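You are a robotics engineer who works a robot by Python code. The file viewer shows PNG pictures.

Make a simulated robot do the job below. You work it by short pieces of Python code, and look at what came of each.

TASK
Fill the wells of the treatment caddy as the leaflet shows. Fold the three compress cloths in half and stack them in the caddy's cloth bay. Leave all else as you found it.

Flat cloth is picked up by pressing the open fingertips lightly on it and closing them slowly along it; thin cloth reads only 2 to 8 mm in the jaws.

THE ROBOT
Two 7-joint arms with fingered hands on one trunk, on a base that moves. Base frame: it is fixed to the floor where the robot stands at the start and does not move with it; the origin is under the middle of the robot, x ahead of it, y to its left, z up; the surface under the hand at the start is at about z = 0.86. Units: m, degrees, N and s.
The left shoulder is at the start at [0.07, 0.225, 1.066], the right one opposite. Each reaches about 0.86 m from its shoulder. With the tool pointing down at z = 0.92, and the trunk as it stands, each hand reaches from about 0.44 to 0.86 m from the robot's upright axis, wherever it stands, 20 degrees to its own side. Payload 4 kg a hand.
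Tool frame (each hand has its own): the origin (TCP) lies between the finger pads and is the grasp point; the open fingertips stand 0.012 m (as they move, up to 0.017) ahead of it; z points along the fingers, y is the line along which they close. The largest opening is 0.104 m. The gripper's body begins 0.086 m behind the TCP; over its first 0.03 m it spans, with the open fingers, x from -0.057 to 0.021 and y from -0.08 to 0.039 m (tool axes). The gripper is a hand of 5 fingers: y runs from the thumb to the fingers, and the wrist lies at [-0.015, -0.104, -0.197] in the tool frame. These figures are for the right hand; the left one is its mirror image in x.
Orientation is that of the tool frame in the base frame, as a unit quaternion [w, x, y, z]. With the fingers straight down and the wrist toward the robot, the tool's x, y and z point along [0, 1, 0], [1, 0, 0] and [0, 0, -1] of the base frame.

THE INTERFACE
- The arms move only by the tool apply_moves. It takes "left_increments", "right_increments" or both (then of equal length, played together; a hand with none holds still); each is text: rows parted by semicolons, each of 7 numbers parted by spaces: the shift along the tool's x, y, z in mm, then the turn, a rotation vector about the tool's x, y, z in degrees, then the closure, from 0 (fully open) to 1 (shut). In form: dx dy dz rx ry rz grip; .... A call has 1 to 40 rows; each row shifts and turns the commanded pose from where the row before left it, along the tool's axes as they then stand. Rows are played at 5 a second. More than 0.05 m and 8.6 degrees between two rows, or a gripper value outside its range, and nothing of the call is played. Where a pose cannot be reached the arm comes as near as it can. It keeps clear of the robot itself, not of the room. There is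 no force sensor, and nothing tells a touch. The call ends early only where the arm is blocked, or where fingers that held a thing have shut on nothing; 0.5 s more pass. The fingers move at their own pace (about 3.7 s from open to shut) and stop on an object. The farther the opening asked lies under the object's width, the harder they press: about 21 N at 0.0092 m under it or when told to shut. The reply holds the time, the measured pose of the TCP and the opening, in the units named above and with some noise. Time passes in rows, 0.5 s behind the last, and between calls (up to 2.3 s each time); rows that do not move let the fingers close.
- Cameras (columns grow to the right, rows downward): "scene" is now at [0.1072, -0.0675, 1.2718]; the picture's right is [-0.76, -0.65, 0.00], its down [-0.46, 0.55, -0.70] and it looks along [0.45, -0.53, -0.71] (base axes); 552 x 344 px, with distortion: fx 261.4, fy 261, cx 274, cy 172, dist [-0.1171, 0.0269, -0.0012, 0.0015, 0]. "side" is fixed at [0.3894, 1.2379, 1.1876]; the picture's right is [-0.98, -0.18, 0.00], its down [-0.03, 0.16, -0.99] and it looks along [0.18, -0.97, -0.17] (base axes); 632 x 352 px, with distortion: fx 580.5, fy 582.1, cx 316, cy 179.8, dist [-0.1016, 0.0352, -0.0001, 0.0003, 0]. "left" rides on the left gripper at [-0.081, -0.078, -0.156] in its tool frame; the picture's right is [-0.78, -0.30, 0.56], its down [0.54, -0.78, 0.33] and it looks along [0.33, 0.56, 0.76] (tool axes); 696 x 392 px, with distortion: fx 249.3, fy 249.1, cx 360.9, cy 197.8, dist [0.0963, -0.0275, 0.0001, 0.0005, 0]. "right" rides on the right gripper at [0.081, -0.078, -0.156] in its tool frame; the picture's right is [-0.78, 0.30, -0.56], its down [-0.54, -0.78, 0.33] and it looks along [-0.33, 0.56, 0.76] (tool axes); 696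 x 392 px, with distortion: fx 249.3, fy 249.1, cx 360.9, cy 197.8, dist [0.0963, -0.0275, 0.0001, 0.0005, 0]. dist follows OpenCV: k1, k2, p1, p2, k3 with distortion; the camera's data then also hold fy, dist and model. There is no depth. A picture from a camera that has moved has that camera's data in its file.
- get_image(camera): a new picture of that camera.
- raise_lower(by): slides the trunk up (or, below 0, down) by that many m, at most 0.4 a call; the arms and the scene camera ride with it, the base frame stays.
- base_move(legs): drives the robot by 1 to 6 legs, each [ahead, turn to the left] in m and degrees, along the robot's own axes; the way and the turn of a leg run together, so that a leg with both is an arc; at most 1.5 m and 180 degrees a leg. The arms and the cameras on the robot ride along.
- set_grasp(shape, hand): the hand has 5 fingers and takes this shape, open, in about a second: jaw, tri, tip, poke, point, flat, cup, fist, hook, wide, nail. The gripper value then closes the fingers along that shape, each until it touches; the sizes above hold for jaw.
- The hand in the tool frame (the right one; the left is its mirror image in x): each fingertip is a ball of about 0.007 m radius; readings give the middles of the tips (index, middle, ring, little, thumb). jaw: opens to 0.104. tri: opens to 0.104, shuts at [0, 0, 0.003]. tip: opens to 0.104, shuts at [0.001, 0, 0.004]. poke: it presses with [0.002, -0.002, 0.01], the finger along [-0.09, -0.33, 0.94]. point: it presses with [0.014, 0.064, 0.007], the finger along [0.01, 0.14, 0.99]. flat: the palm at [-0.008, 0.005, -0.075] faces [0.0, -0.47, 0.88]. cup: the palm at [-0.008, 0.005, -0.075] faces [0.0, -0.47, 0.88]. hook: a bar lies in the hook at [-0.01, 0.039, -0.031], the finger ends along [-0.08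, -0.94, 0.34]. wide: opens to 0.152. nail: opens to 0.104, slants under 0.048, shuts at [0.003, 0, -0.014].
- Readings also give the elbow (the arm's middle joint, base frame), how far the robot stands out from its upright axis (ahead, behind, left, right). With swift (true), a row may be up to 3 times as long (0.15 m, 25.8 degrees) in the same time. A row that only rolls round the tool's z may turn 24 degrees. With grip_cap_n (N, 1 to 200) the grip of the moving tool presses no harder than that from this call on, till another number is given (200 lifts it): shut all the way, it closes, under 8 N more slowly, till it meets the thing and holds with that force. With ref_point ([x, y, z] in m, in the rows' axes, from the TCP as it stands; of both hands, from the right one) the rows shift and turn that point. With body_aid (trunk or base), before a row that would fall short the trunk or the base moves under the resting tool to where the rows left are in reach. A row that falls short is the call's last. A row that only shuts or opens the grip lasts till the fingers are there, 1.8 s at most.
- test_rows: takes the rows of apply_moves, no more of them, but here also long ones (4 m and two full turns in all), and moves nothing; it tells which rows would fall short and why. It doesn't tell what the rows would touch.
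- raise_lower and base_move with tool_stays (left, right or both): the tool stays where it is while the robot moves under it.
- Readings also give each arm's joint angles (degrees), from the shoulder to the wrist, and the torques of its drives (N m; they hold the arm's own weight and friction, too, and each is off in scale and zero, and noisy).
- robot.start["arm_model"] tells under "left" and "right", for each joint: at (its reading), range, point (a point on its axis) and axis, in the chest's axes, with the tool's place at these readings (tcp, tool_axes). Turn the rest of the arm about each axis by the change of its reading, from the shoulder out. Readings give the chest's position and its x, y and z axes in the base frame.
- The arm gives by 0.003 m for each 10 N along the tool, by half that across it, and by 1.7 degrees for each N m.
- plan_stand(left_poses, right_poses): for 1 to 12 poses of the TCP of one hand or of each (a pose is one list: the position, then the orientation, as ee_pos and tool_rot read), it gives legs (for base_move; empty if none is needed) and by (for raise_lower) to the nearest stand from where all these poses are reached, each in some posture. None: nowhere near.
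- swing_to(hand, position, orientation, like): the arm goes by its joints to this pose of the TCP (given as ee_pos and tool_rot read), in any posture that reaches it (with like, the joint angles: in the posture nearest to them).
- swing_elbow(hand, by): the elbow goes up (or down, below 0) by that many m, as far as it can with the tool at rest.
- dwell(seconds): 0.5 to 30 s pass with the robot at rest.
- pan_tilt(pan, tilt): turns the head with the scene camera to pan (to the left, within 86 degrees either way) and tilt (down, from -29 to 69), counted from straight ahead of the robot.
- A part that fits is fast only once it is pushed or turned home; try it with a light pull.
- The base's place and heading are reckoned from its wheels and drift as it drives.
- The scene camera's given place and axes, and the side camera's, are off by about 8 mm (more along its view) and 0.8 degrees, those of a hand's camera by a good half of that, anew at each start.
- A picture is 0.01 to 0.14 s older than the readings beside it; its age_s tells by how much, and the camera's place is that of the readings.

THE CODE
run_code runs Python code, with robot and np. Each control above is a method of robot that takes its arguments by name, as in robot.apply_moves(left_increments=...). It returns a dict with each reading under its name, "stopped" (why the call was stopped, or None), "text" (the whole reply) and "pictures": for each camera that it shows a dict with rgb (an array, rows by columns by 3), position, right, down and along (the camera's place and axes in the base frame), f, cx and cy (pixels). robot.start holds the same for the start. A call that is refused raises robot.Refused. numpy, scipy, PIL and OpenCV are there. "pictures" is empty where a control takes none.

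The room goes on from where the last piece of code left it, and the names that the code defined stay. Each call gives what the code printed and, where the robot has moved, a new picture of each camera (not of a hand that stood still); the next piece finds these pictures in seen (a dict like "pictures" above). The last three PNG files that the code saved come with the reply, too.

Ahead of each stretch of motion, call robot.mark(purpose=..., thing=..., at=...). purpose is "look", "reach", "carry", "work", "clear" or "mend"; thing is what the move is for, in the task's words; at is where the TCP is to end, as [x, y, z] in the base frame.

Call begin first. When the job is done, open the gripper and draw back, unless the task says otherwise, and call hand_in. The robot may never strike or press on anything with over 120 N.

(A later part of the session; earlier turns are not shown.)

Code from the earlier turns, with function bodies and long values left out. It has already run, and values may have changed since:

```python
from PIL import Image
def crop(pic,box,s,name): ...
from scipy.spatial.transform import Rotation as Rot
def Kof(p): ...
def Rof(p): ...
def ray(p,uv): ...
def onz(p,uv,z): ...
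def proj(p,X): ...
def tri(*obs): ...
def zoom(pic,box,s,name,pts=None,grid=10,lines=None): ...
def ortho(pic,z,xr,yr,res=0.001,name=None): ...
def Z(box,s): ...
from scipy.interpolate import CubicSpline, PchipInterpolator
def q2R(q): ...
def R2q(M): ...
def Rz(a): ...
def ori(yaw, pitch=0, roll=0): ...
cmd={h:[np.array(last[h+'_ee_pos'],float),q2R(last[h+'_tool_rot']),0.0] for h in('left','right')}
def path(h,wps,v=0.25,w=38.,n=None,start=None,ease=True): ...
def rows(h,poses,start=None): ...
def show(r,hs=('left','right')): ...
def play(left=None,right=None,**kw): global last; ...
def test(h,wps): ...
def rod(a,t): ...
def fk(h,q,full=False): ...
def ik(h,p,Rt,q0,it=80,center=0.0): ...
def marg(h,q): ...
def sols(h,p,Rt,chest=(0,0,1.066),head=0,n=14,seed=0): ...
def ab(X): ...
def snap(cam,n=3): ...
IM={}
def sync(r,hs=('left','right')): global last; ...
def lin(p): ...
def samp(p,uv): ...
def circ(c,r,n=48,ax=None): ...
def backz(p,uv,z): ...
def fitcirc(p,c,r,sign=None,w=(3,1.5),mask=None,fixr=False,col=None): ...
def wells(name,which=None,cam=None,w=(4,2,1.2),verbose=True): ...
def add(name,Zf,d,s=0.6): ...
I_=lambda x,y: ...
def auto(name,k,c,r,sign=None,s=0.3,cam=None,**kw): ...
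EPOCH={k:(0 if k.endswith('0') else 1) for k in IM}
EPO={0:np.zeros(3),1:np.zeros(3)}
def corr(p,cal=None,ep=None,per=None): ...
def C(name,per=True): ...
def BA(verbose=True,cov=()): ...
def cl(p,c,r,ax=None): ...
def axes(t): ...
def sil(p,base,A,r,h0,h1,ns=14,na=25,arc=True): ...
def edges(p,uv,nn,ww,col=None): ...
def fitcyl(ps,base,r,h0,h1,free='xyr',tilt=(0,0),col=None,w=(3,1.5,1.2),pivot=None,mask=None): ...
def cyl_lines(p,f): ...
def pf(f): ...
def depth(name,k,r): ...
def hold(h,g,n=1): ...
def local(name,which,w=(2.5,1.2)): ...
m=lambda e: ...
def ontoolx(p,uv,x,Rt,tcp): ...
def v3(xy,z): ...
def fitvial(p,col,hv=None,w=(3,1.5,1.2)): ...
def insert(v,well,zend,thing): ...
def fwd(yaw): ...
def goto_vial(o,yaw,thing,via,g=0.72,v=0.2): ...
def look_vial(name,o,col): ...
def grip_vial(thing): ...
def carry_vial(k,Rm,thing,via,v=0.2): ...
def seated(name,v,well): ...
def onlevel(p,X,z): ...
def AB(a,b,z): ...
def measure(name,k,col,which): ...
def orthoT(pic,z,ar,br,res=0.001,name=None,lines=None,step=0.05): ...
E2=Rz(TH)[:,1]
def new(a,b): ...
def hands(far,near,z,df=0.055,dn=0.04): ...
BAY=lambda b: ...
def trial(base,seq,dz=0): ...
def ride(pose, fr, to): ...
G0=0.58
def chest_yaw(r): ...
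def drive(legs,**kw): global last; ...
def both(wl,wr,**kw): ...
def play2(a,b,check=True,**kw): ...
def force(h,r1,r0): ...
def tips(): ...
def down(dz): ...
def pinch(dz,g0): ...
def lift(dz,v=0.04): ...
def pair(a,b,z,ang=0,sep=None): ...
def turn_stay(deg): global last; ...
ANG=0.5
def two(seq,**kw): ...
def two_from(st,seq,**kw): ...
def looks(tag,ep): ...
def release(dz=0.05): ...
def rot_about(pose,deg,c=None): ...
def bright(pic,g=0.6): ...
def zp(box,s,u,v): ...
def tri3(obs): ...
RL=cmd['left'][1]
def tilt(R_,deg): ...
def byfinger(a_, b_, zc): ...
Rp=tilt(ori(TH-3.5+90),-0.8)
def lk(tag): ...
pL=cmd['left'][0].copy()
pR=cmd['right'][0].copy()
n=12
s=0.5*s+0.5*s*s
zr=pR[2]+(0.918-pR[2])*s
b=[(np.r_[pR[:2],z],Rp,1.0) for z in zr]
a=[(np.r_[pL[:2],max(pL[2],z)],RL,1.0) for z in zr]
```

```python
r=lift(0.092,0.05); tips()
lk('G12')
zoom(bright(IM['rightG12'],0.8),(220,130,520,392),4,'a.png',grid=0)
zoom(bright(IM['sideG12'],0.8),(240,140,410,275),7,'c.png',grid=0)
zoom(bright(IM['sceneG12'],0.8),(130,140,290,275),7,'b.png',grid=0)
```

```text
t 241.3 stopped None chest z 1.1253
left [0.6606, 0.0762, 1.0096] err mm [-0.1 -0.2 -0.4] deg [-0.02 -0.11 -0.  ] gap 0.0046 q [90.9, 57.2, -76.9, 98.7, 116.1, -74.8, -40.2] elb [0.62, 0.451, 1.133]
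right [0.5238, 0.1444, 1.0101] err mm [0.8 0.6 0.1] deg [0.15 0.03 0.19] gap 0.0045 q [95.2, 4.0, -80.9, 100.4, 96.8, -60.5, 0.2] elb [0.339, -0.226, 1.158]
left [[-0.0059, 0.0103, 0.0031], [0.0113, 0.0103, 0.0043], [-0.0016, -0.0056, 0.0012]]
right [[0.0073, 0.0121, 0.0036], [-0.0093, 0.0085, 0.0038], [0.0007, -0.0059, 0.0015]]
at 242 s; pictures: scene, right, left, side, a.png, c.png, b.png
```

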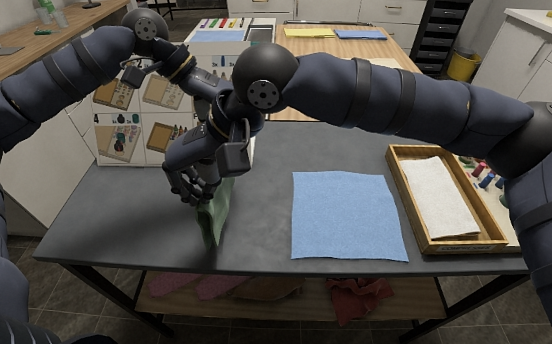

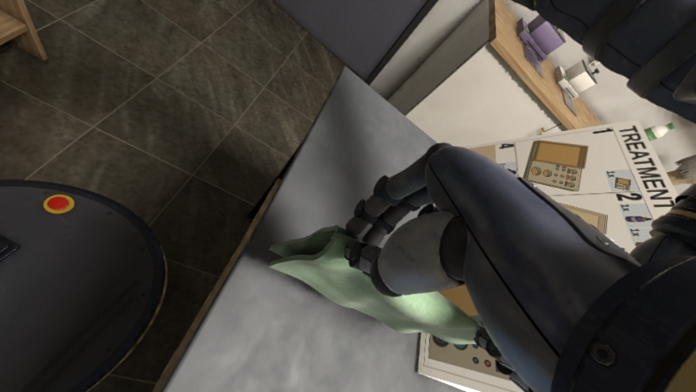

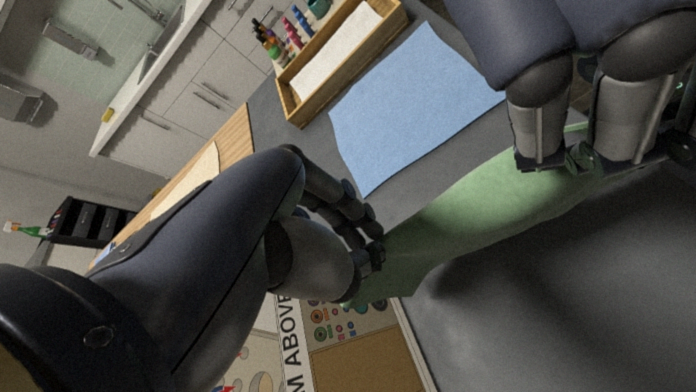

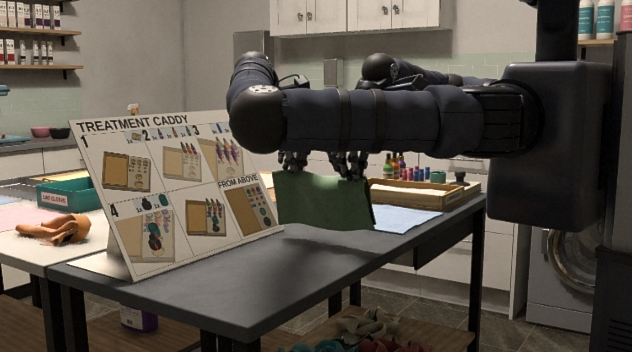

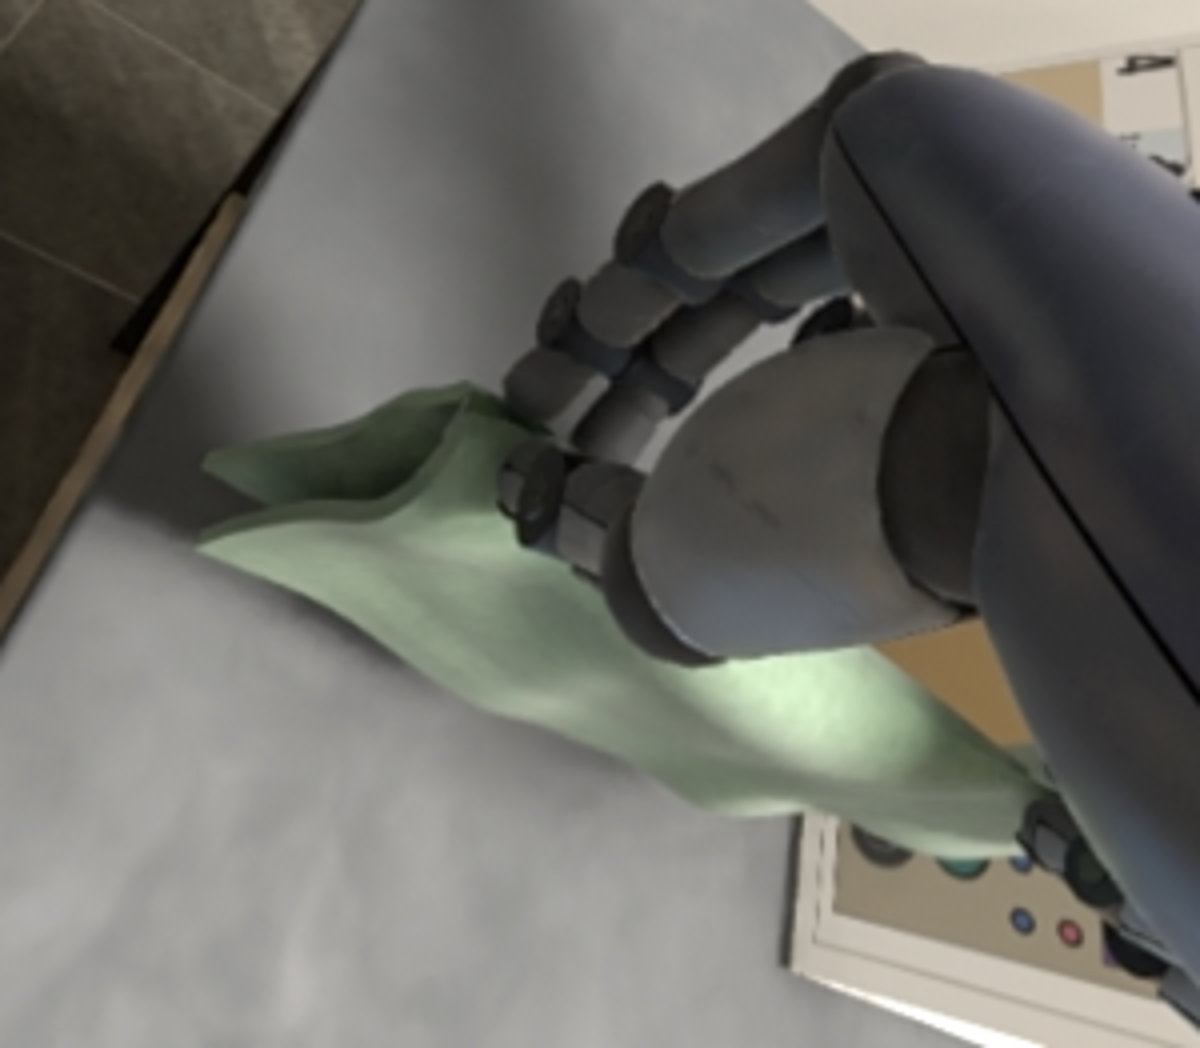

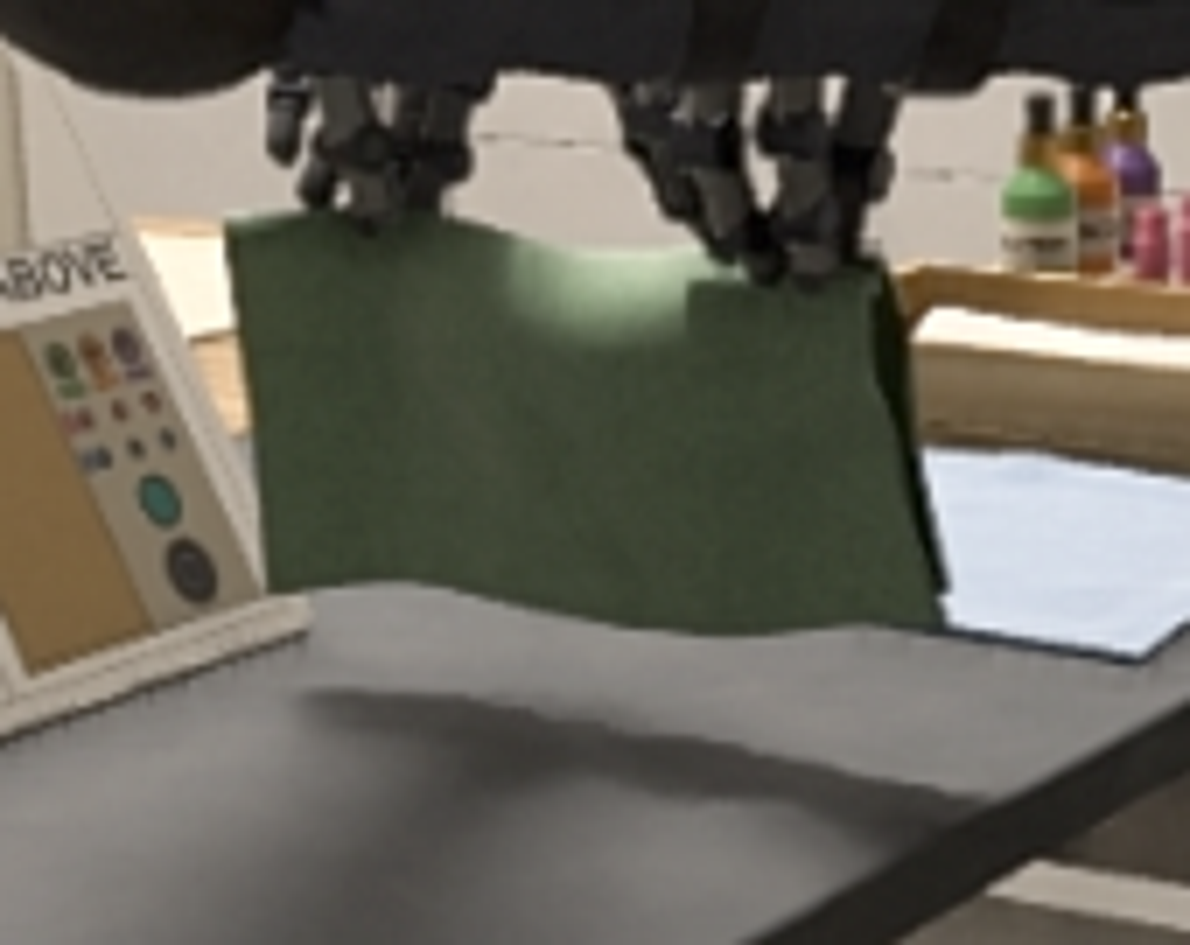

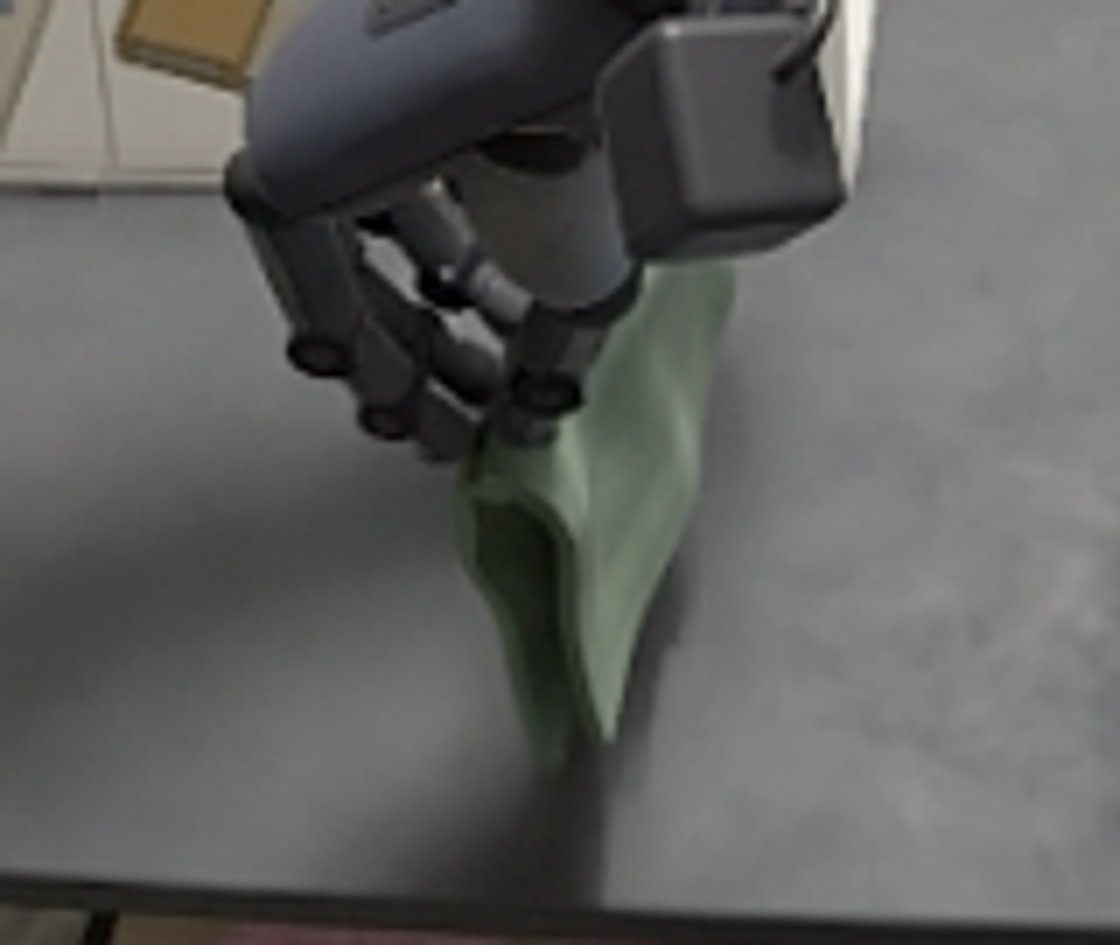

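```python
bR,bS,bD=(220,130),(130,140),(240,140)
P={'NLb':(zp(bR,4,205,466),zp(bS,7,553,778),zp(bD,7,942,625)),'NRb':(zp(bR,4,199,546),zp(bS,7,610,742),zp(bD,7,948,590)),'Ntop':(zp(bR,4,467,390),zp(bS,7,478,490),zp(bD,7,880,275))}
for k,(r_,s_,d_) in P.items():
    X,e=tri3([('rightG12',r_),('sceneG12',s_),('sideG12',d_)]); print(k,ab(X).round(4),round(e,1))
cs=C('sideG12')
for uv in((226,222),(267,595),(400,582),(740,635)):
    d=ray(cs,zp(bD,7,*uv)); o=np.array(cs['position']); t=(0.326-o@E2)/(d@E2); print(uv,ab(o+t*d).round(4))
print(ab(cmd['left'][0]),ab(cmd['right'][0]))
# where the bay and the white cloth are in this epoch
orthoT(C('sceneG12'),0.901,(0.37,0.75),(-0.3,0.0),0.0005,'a.png')
```

```text
NLb [0.3874 0.3371 0.9094] 1.9
NRb [0.3939 0.3195 0.9146] 1.5
Ntop [0.407  0.3392 1.0068] 2.4
(226, 222) [0.6345 0.326  0.9991]
(267, 595) [0.6219 0.326  0.8844]
(400, 582) [0.5718 0.326  0.8949]
(740, 635) [0.4536 0.326  0.8945]
[0.58   0.3255 1.01  ] [0.427  0.3345 1.01  ]
at 242 s; pictures: a.png
```

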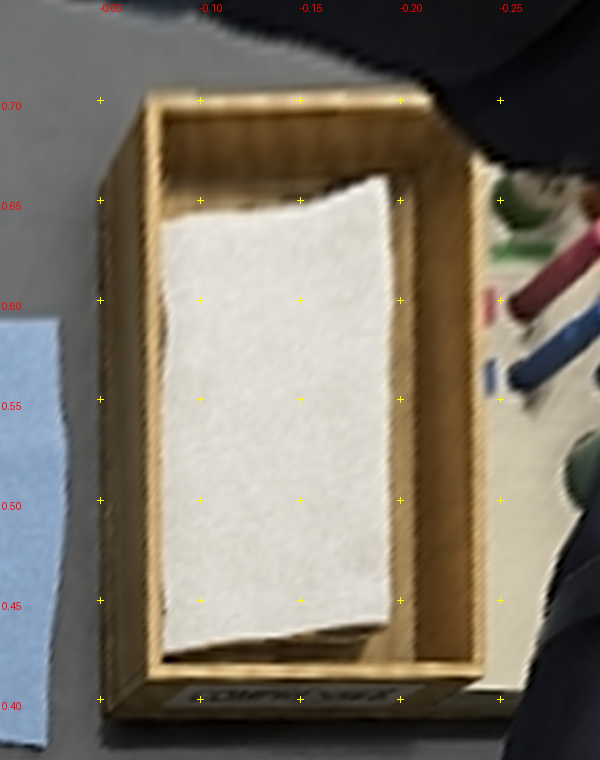

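```python
SEP=float(np.linalg.norm((cmd['left'][0]-cmd['right'][0])[:2])); print(SEP)
AN=0.623-SEP
robot.mark(purpose='carry',thing='green compress cloth, folded, onto the white one in the cloth bay',at=list(pair(AN,-0.19,0.912,ANG)[1][0]))
r=drive([[0,-25]])
EPO[5]=np.zeros(3)
for c_ in('left','right','scene','side'): IM[c_+'G13']=snap(c_,3); EPOCH[c_+'G13']=5
print(ab(cmd['left'][0]),ab(cmd['right'][0]))
BAY=[[(0.413,-0.069),(0.704,-0.0665),(0.704,-0.2355),(0.413,-0.238),(0.413,-0.069)]]
ims=[orthoT(C(c_),0.901,(0.37,0.75),(-0.3,0.0),0.0005,lines=BAY) for c_ in('sceneW8','sceneG13','leftG13')]
W=Image.new('RGB',(sum(i.width for i in ims),ims[0].height)); x=0
for i in ims: W.paste(i,(x,0)); x+=i.width
W.save('a.png')
```

```text
0.15330504793883307
base [0.1308, 0.1871, -57.8] table [0.048 0.223] -35.1 stopped None
t 243.8 stopped None chest z 1.1253
left [0.5688, -0.1346, 1.0094] err mm [0. 0. 0.] deg [-0.06  0.03  0.02] gap 0.0048 q [90.9, 57.2, -76.8, 98.6, 116.1, -74.8, -40.2] elb [0.687, 0.222, 1.133]
right [0.4718, -0.0161, 1.0099] err mm [0. 0. 0.] deg [0.07 0.04 0.14] gap 0.0042 q [95.1, 4.1, -80.8, 100.5, 96.8, -60.5, 0.2] elb [0.149, -0.276, 1.158]
[0.5767 0.0953 1.0094] [0.4415 0.1672 1.0099]
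at 244 s; pictures: scene, right, left, side, a.png
```

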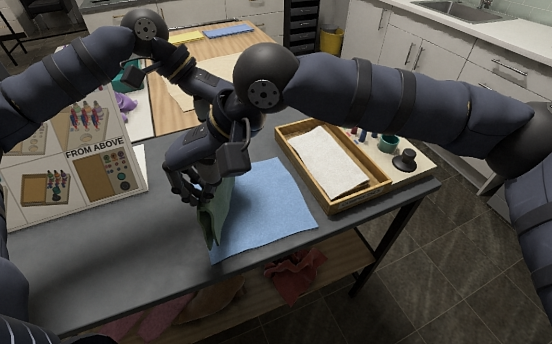

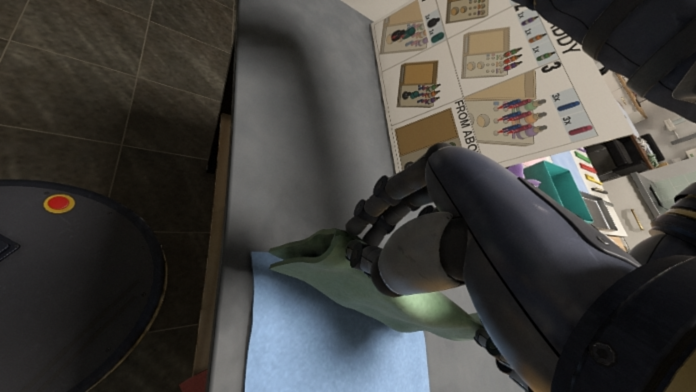

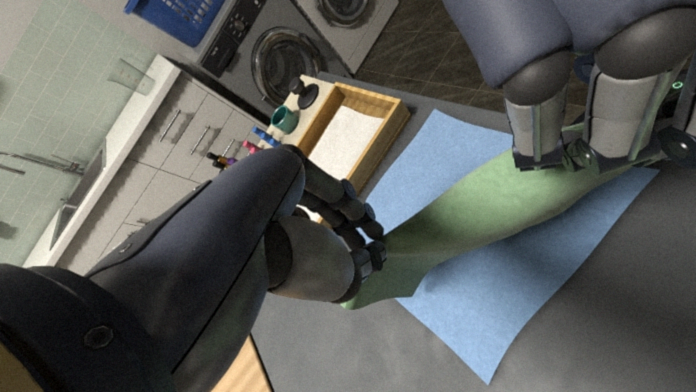

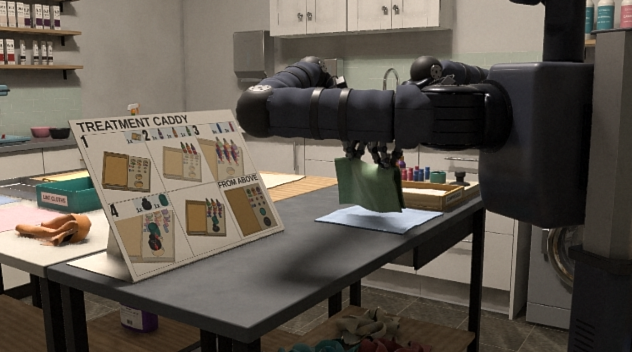

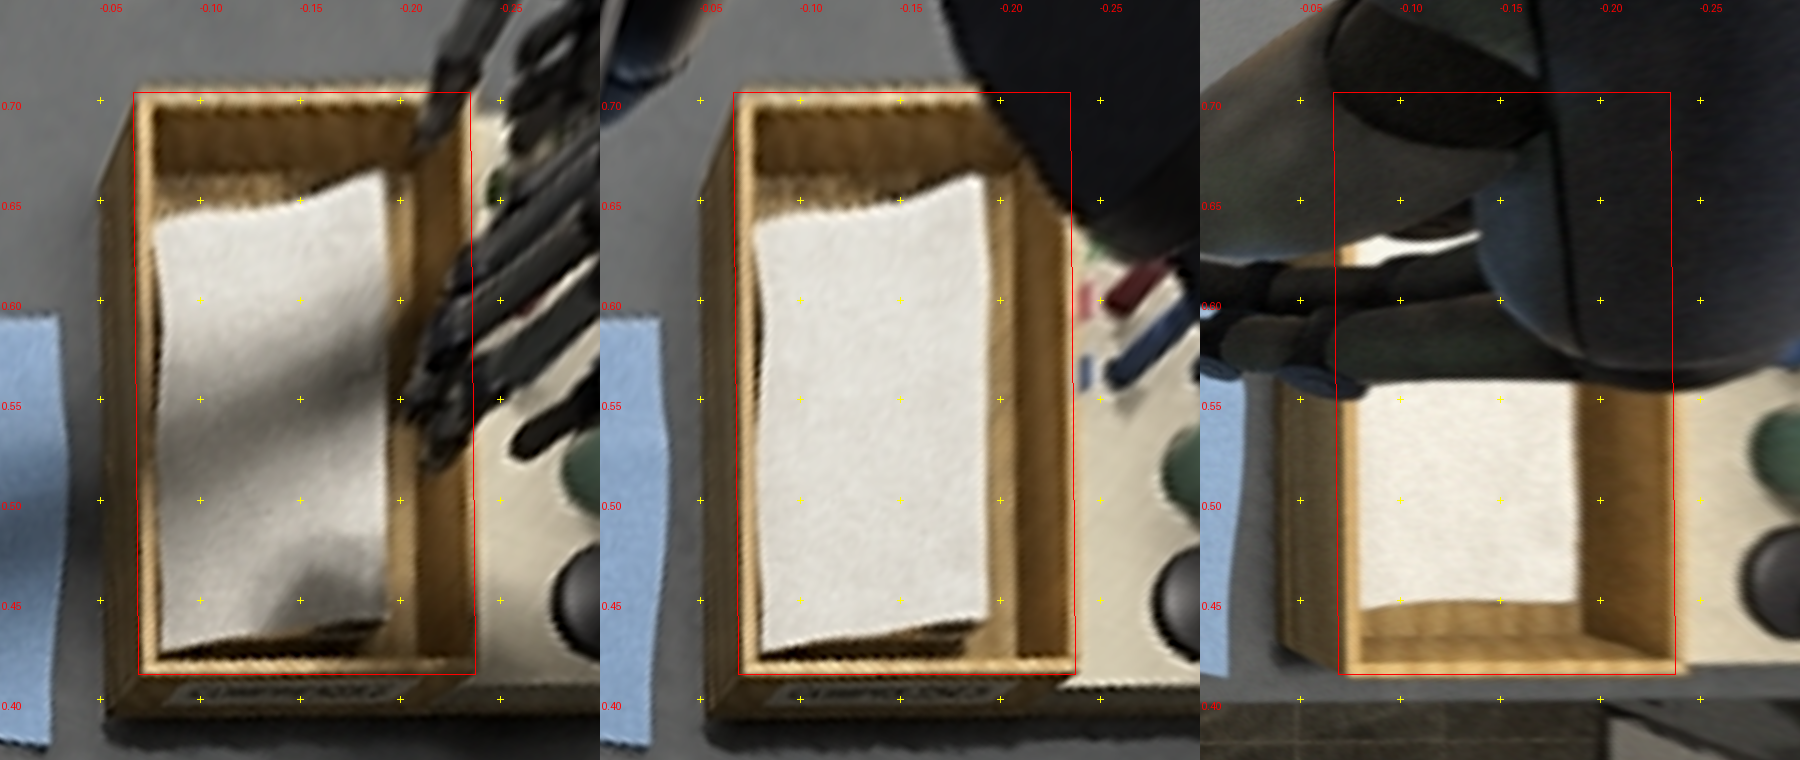

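```python
def rigid(seq,v=0.12,w=25.,n=None,ease=True,t_blend=None):
    """seq of (mid a, mid b, z, ang, speed); both hands keep their distance"""
    l0,r0=ab(cmd['left'][0]),ab(cmd['right'][0]); m=(l0+r0)/2; ang0=np.degrees(np.arctan2(l0[1]-r0[1],l0[0]-r0[0]))
    S=np.array([[m[0],m[1],m[2],ang0]]+[s[:4] for s in seq]); T=[0]
    for p,q,s in zip(S[:-1],S[1:],seq): T.append(T[-1]+max(np.linalg.norm(q[:3]-p[:3])/s[4],abs(q[3]-p[3])/w))
    f=PchipInterpolator(T,S); N=int(np.ceil(T[-1]*5))+1; t=np.arange(1,N+1)-0.5; t[0]=0.4; t=t/t[-1]*T[-1]
    p0=pair(m[0]-SEP/2,m[1],m[2],ang0); A,B=[],[]
    for x in t:
        ma,mb,z,an=f(x); P_=pair(ma-SEP/2,mb,z,an); k=max(0,1-x/T[1])
        for h,i,O in(('left',0,A),('right',1,B)):
            dR=Rot.from_matrix(p0[i][1].T@cmd[h][1]).as_rotvec()
            O.append((P_[i][0]+k*(cmd[h][0]-p0[i][0]),P_[i][1]@Rot.from_rotvec(k*dR).as_matrix(),1.0))
    return A,B
MA=0.623-SEP/2
a,b=rigid([(MA-0.006,0.02,1.007,-5,0.12),(MA,-0.045,0.999,ANG,0.11),(MA,-0.085,0.990,ANG,0.08),(MA,-0.12,0.973,ANG,0.07),(MA,-0.145,0.951,ANG,0.06)])
for x,y in zip(a,b): print(ab(x[0]).round(3),ab(y[0]).round(3),round(np.linalg.norm(x[0]-y[0]),4))
ae,be=pair(AN,-0.19,0.91,ANG)
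print(robot.test_rows(left_increments=rows('left',a+[ae]),right_increments=rows('right',b+[be]))['text'][:300])
r=play2(a,b)
looks('G14',5)
```

```text
[0.582 0.089 1.009] [0.443 0.155 1.01 ] 0.1532
[0.594 0.072 1.009] [0.449 0.122 1.01 ] 0.1532
[0.603 0.056 1.009] [0.454 0.093 1.009] 0.1532
[0.61  0.039 1.008] [0.459 0.065 1.008] 0.1533
[0.615 0.022 1.007] [0.463 0.039 1.007] 0.1533
[0.618 0.004 1.006] [0.465 0.014 1.006] 0.1533
[ 0.621 -0.015  1.004] [ 0.468 -0.011  1.004] 0.1533
[ 0.623 -0.034  1.001] [ 0.469 -0.034  1.001] 0.1533
[ 0.623 -0.051  0.998] [ 0.47  -0.053  0.998] 0.1533
[ 0.623 -0.067  0.995] [ 0.47  -0.068  0.995] 0.1533
[ 0.623 -0.081  0.991] [ 0.47  -0.082  0.991] 0.1533
[ 0.623 -0.094  0.986] [ 0.47  -0.096  0.986] 0.1533
[ 0.623 -0.107  0.98 ] [ 0.47  -0.108  0.98 ] 0.1533
[ 0.623 -0.118  0.974] [ 0.47  -0.119  0.974] 0.1533
[ 0.623 -0.128  0.967] [ 0.47  -0.129  0.967] 0.1533
[ 0.623 -0.137  0.959] [ 0.47  -0.138  0.959] 0.1533
[ 0.623 -0.144  0.951] [ 0.47  -0.146  0.951] 0.1533
every row is in reach
left fingertips at the last pose, as now bent (base frame): [[0.492, -0.423, 0.906], [0.507, -0.429, 0.906], [0.525, -0.43, 0.91], [0.538, -0.437, 0.922], [0.501, -0.41, 0.909]]
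right fingertips at the last pose, as now bent (base frame): [[0.358, -0.344, 0.906], [0.373, -0.353
t 250.0 stopped None chest z 1.1269
left [0.5187, -0.3741, 0.9513] err mm [-0.3 -0.5  0.3] deg [ 0.22 -0.04  0.05] gap 0.0046 q [89.0, 19.5, -83.5, 61.7, 94.9, -59.1, -14.6] elb [0.604, 0.025, 1.124]
right [0.3771, -0.317, 0.9503] err mm [ 0.  -1.4 -0.7] deg [ 0.16  0.2  -0.06] gap 0.0042 q [83.1, 20.0, -72.2, 63.3, 114.1, -95.3, -79.0] elb [0.065, -0.313, 1.095]
at 250 s; pictures: scene, right, left, side, a.png, b.png, c.png
```

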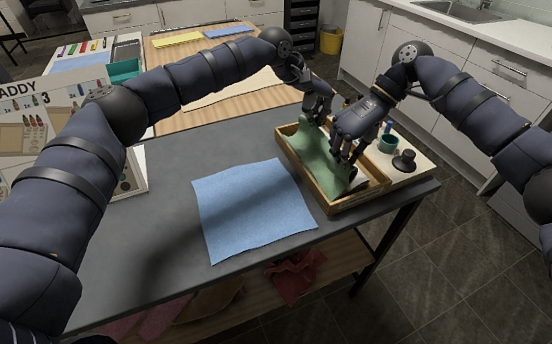

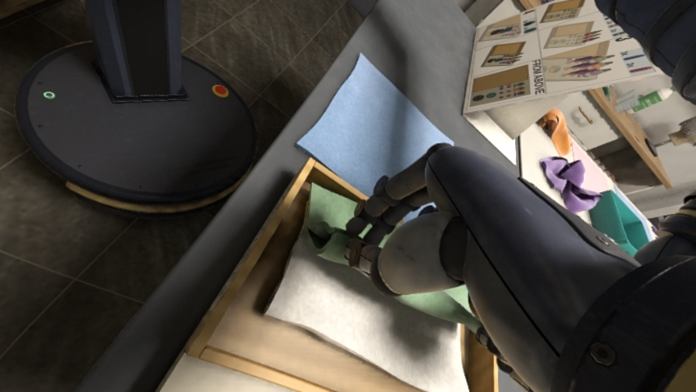

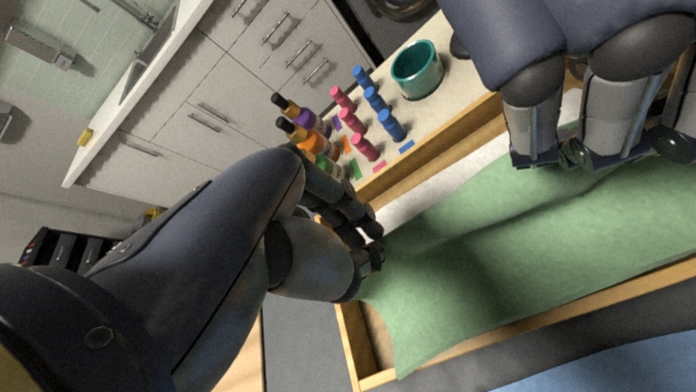

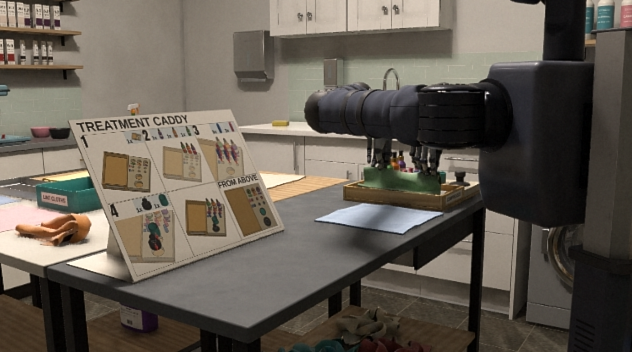

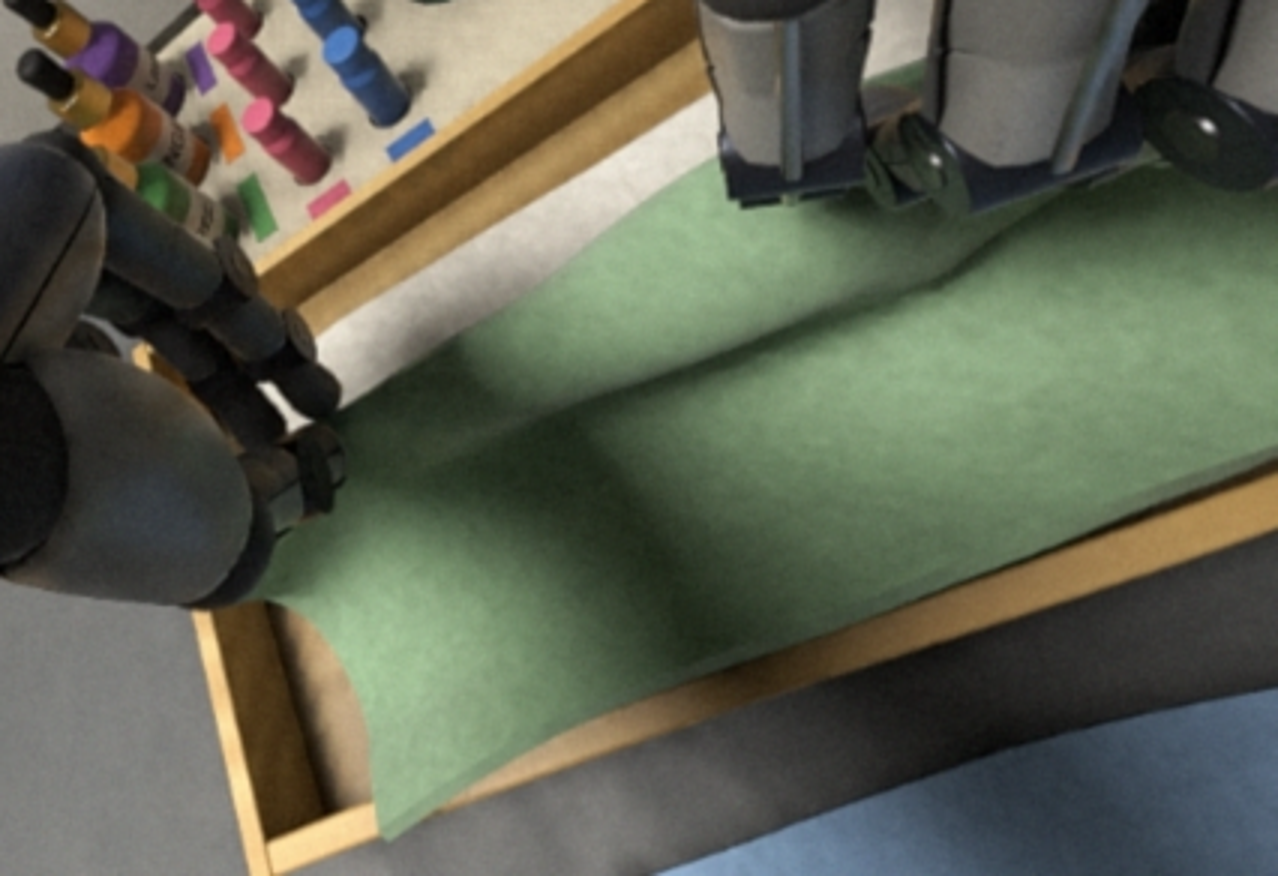

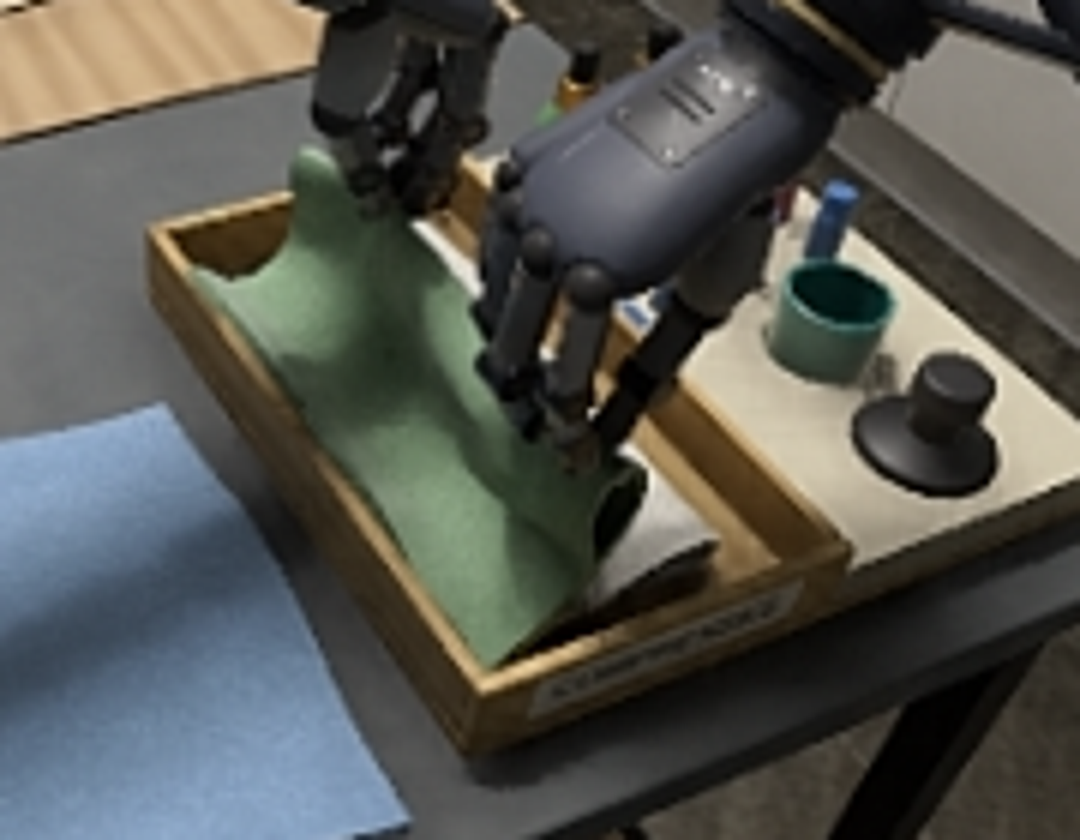

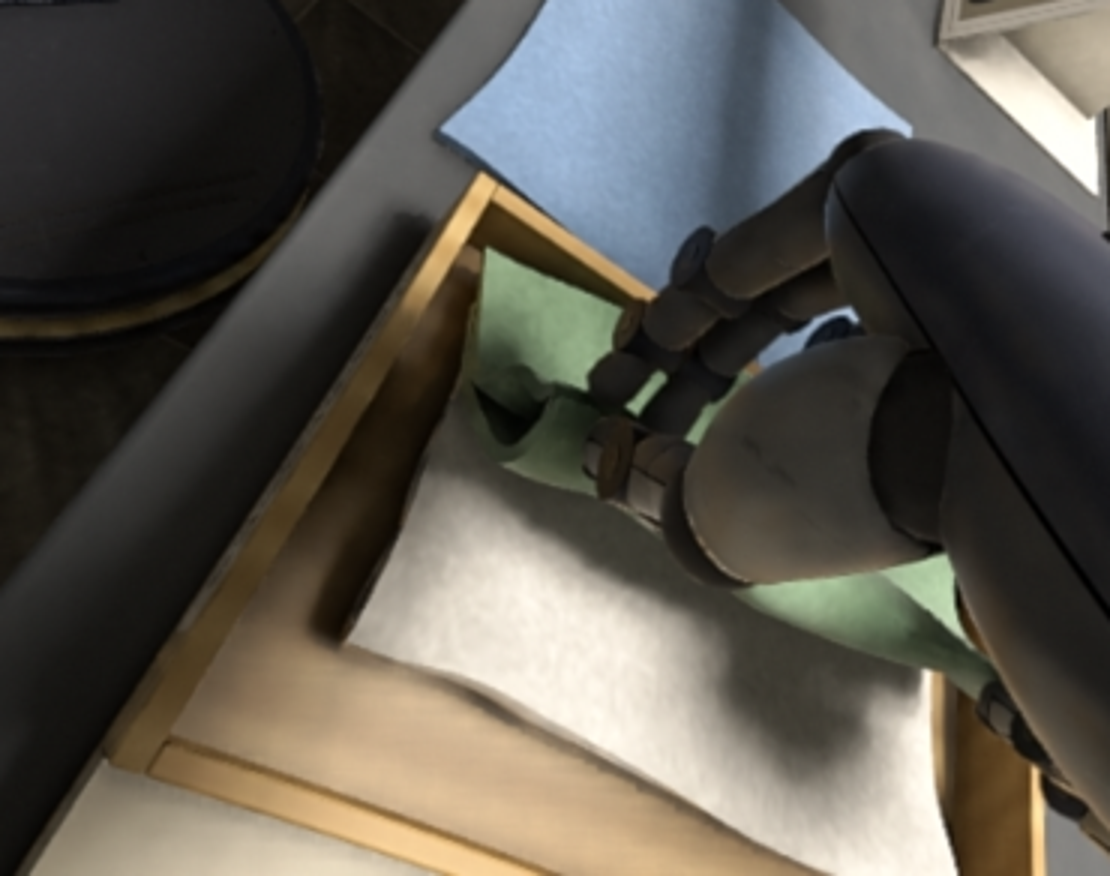

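```python
a,b=two([(AN,-0.175,0.933),(AN,-0.193,0.913)],v=0.045)
r=play2(a,b)
looks('G15',5)
```

```text
t 252.3 stopped None chest z 1.1248
left [0.4999, -0.4181, 0.913] err mm [-0.6 -0.2  0. ] deg [ 0.2  -0.16  0.05] gap 0.0046 q [86.5, 8.8, -84.4, 46.2, 96.4, -56.3, -21.1] elb [0.559, -0.017, 1.106]
right [0.3589, -0.3602, 0.9125] err mm [ 0.3 -0.3 -0.5] deg [ 0.04  0.22 -0.06] gap 0.0042 q [81.5, 20.3, -74.1, 54.4, 113.2, -96.6, -88.9] elb [0.063, -0.313, 1.084]
at 252 s; pictures: scene, right, left, side, a.png, b.png, c.png
```

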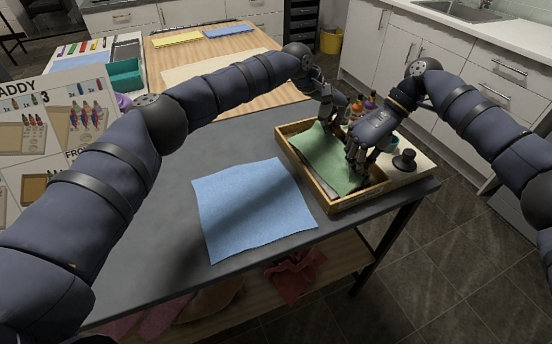

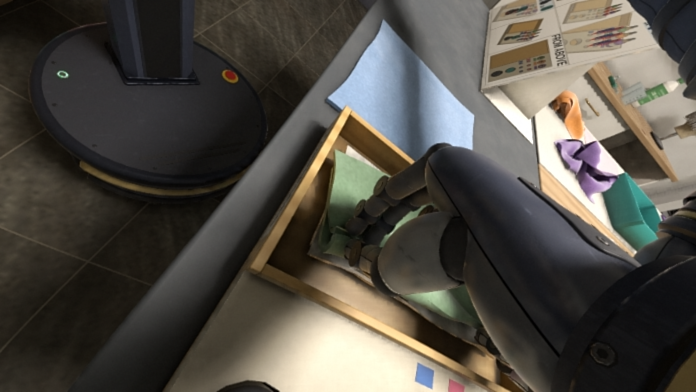

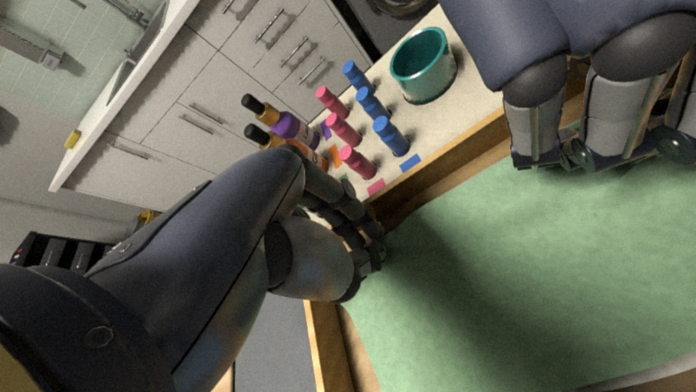

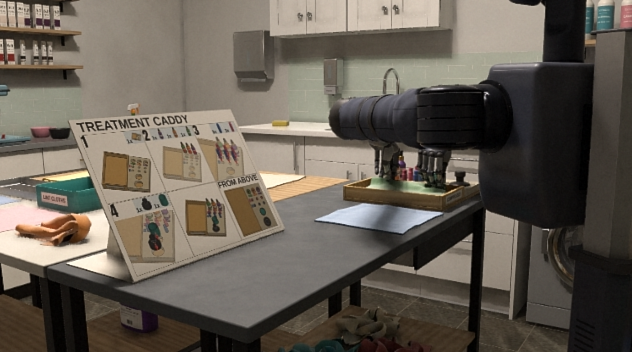

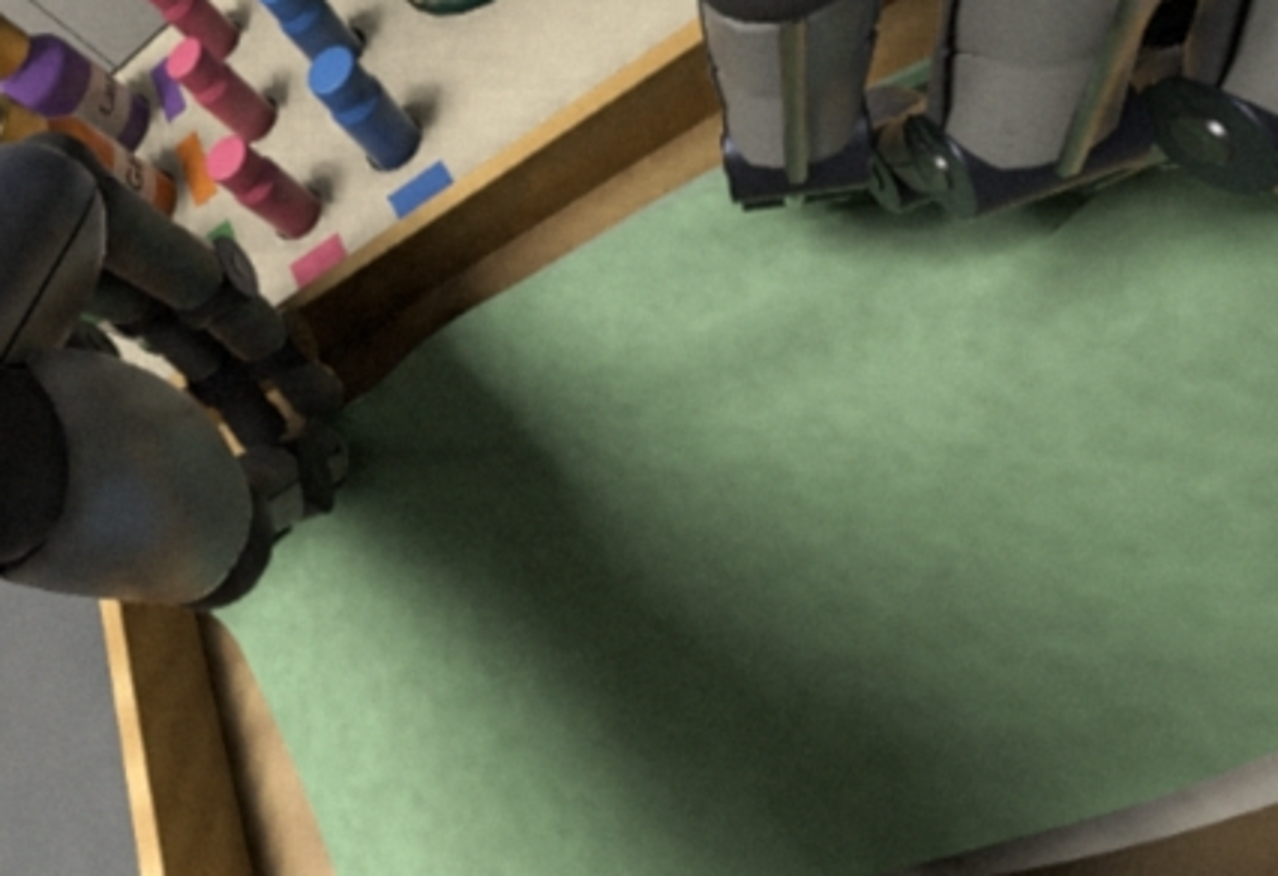

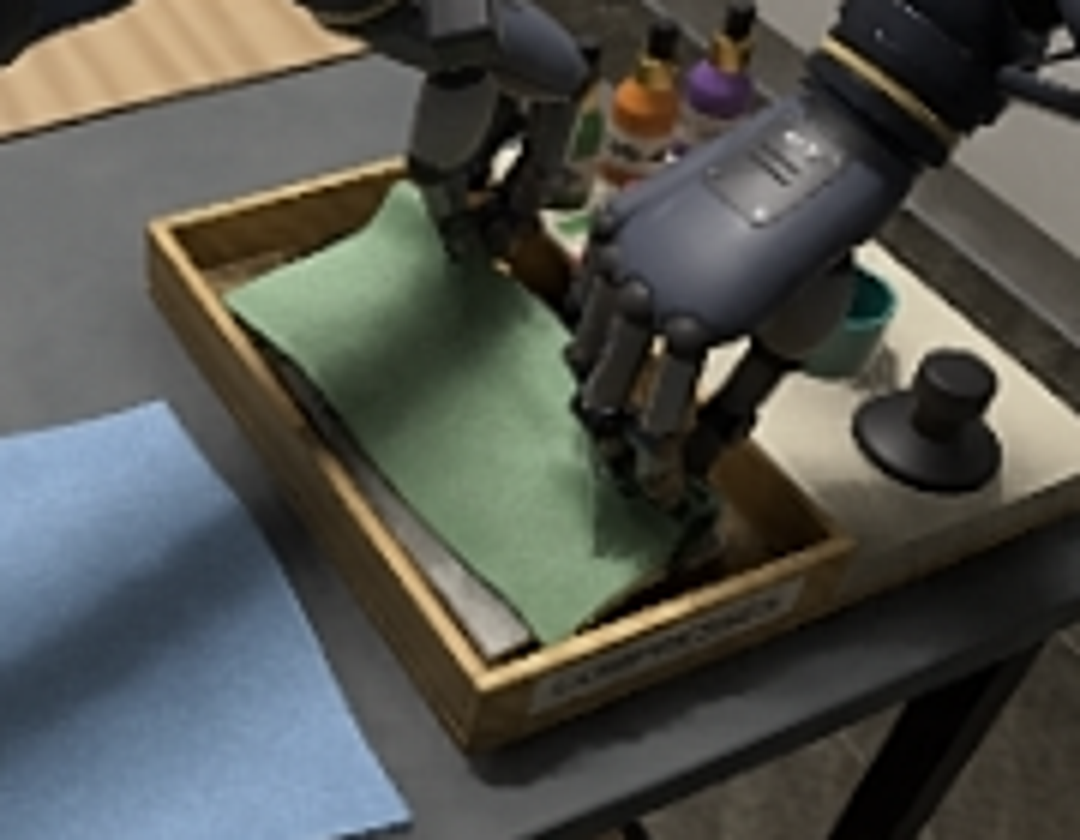

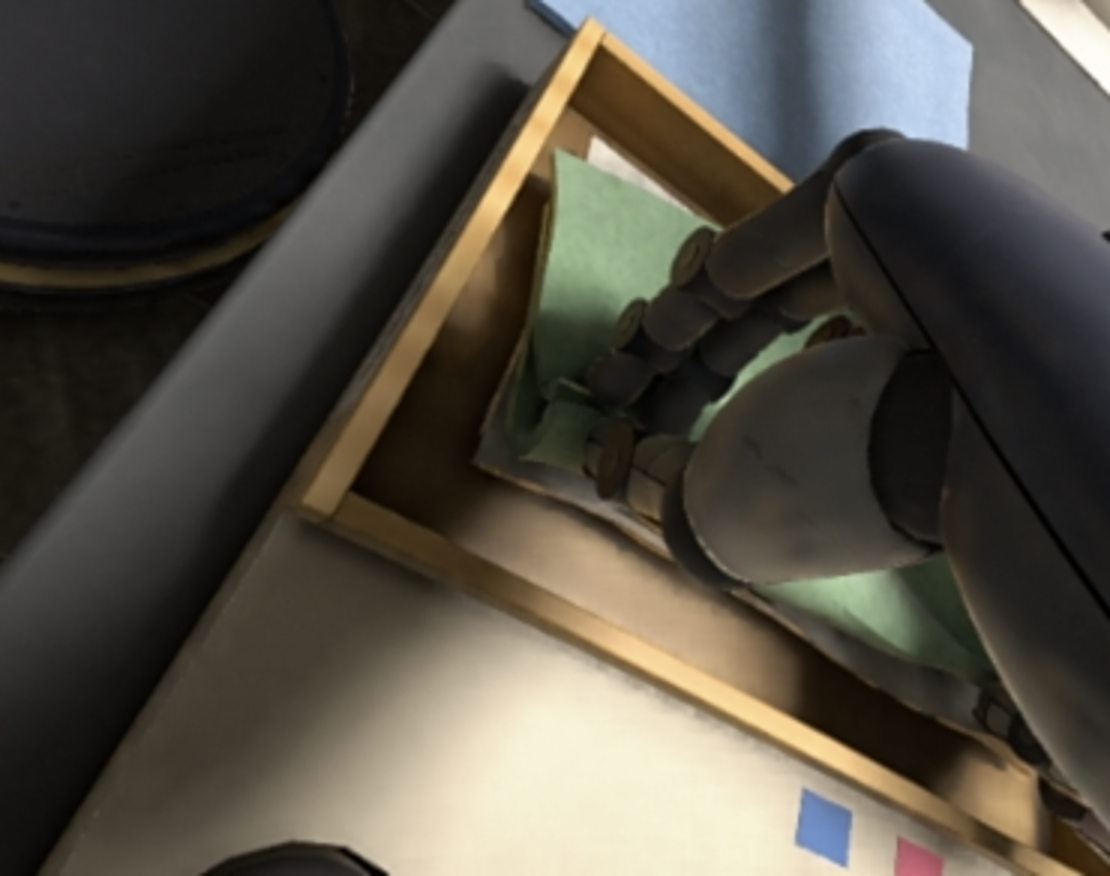

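```python
robot.mark(purpose='clear',thing='green compress cloth',at=list(cmd['right'][0]+[0,0,0.05]))
r=release(0.05)
looks('G16',5)
zoom(IM['sideG16'],(330,150,500,220),8,'a.png',grid=0)
```

```text
t 254.8 stopped None chest z 1.1255
left [0.4999, -0.4189, 0.9638] err mm [-0.6 -1.   0.8] deg [ 0.2  -0.16  0.05] gap 0.0243 q [90.5, 8.3, -82.1, 45.3, 96.7, -61.0, -20.3] elb [0.557, -0.019, 1.131]
right [0.3589, -0.3603, 0.9634] err mm [ 0.3 -0.4  0.4] deg [ 0.04  0.22 -0.06] gap 0.0226 q [86.4, 20.1, -73.8, 54.0, 115.9, -99.9, -86.3] elb [0.065, -0.314, 1.111]
at 255 s; pictures: scene, right, left, side, b.png, c.png, a.png
```

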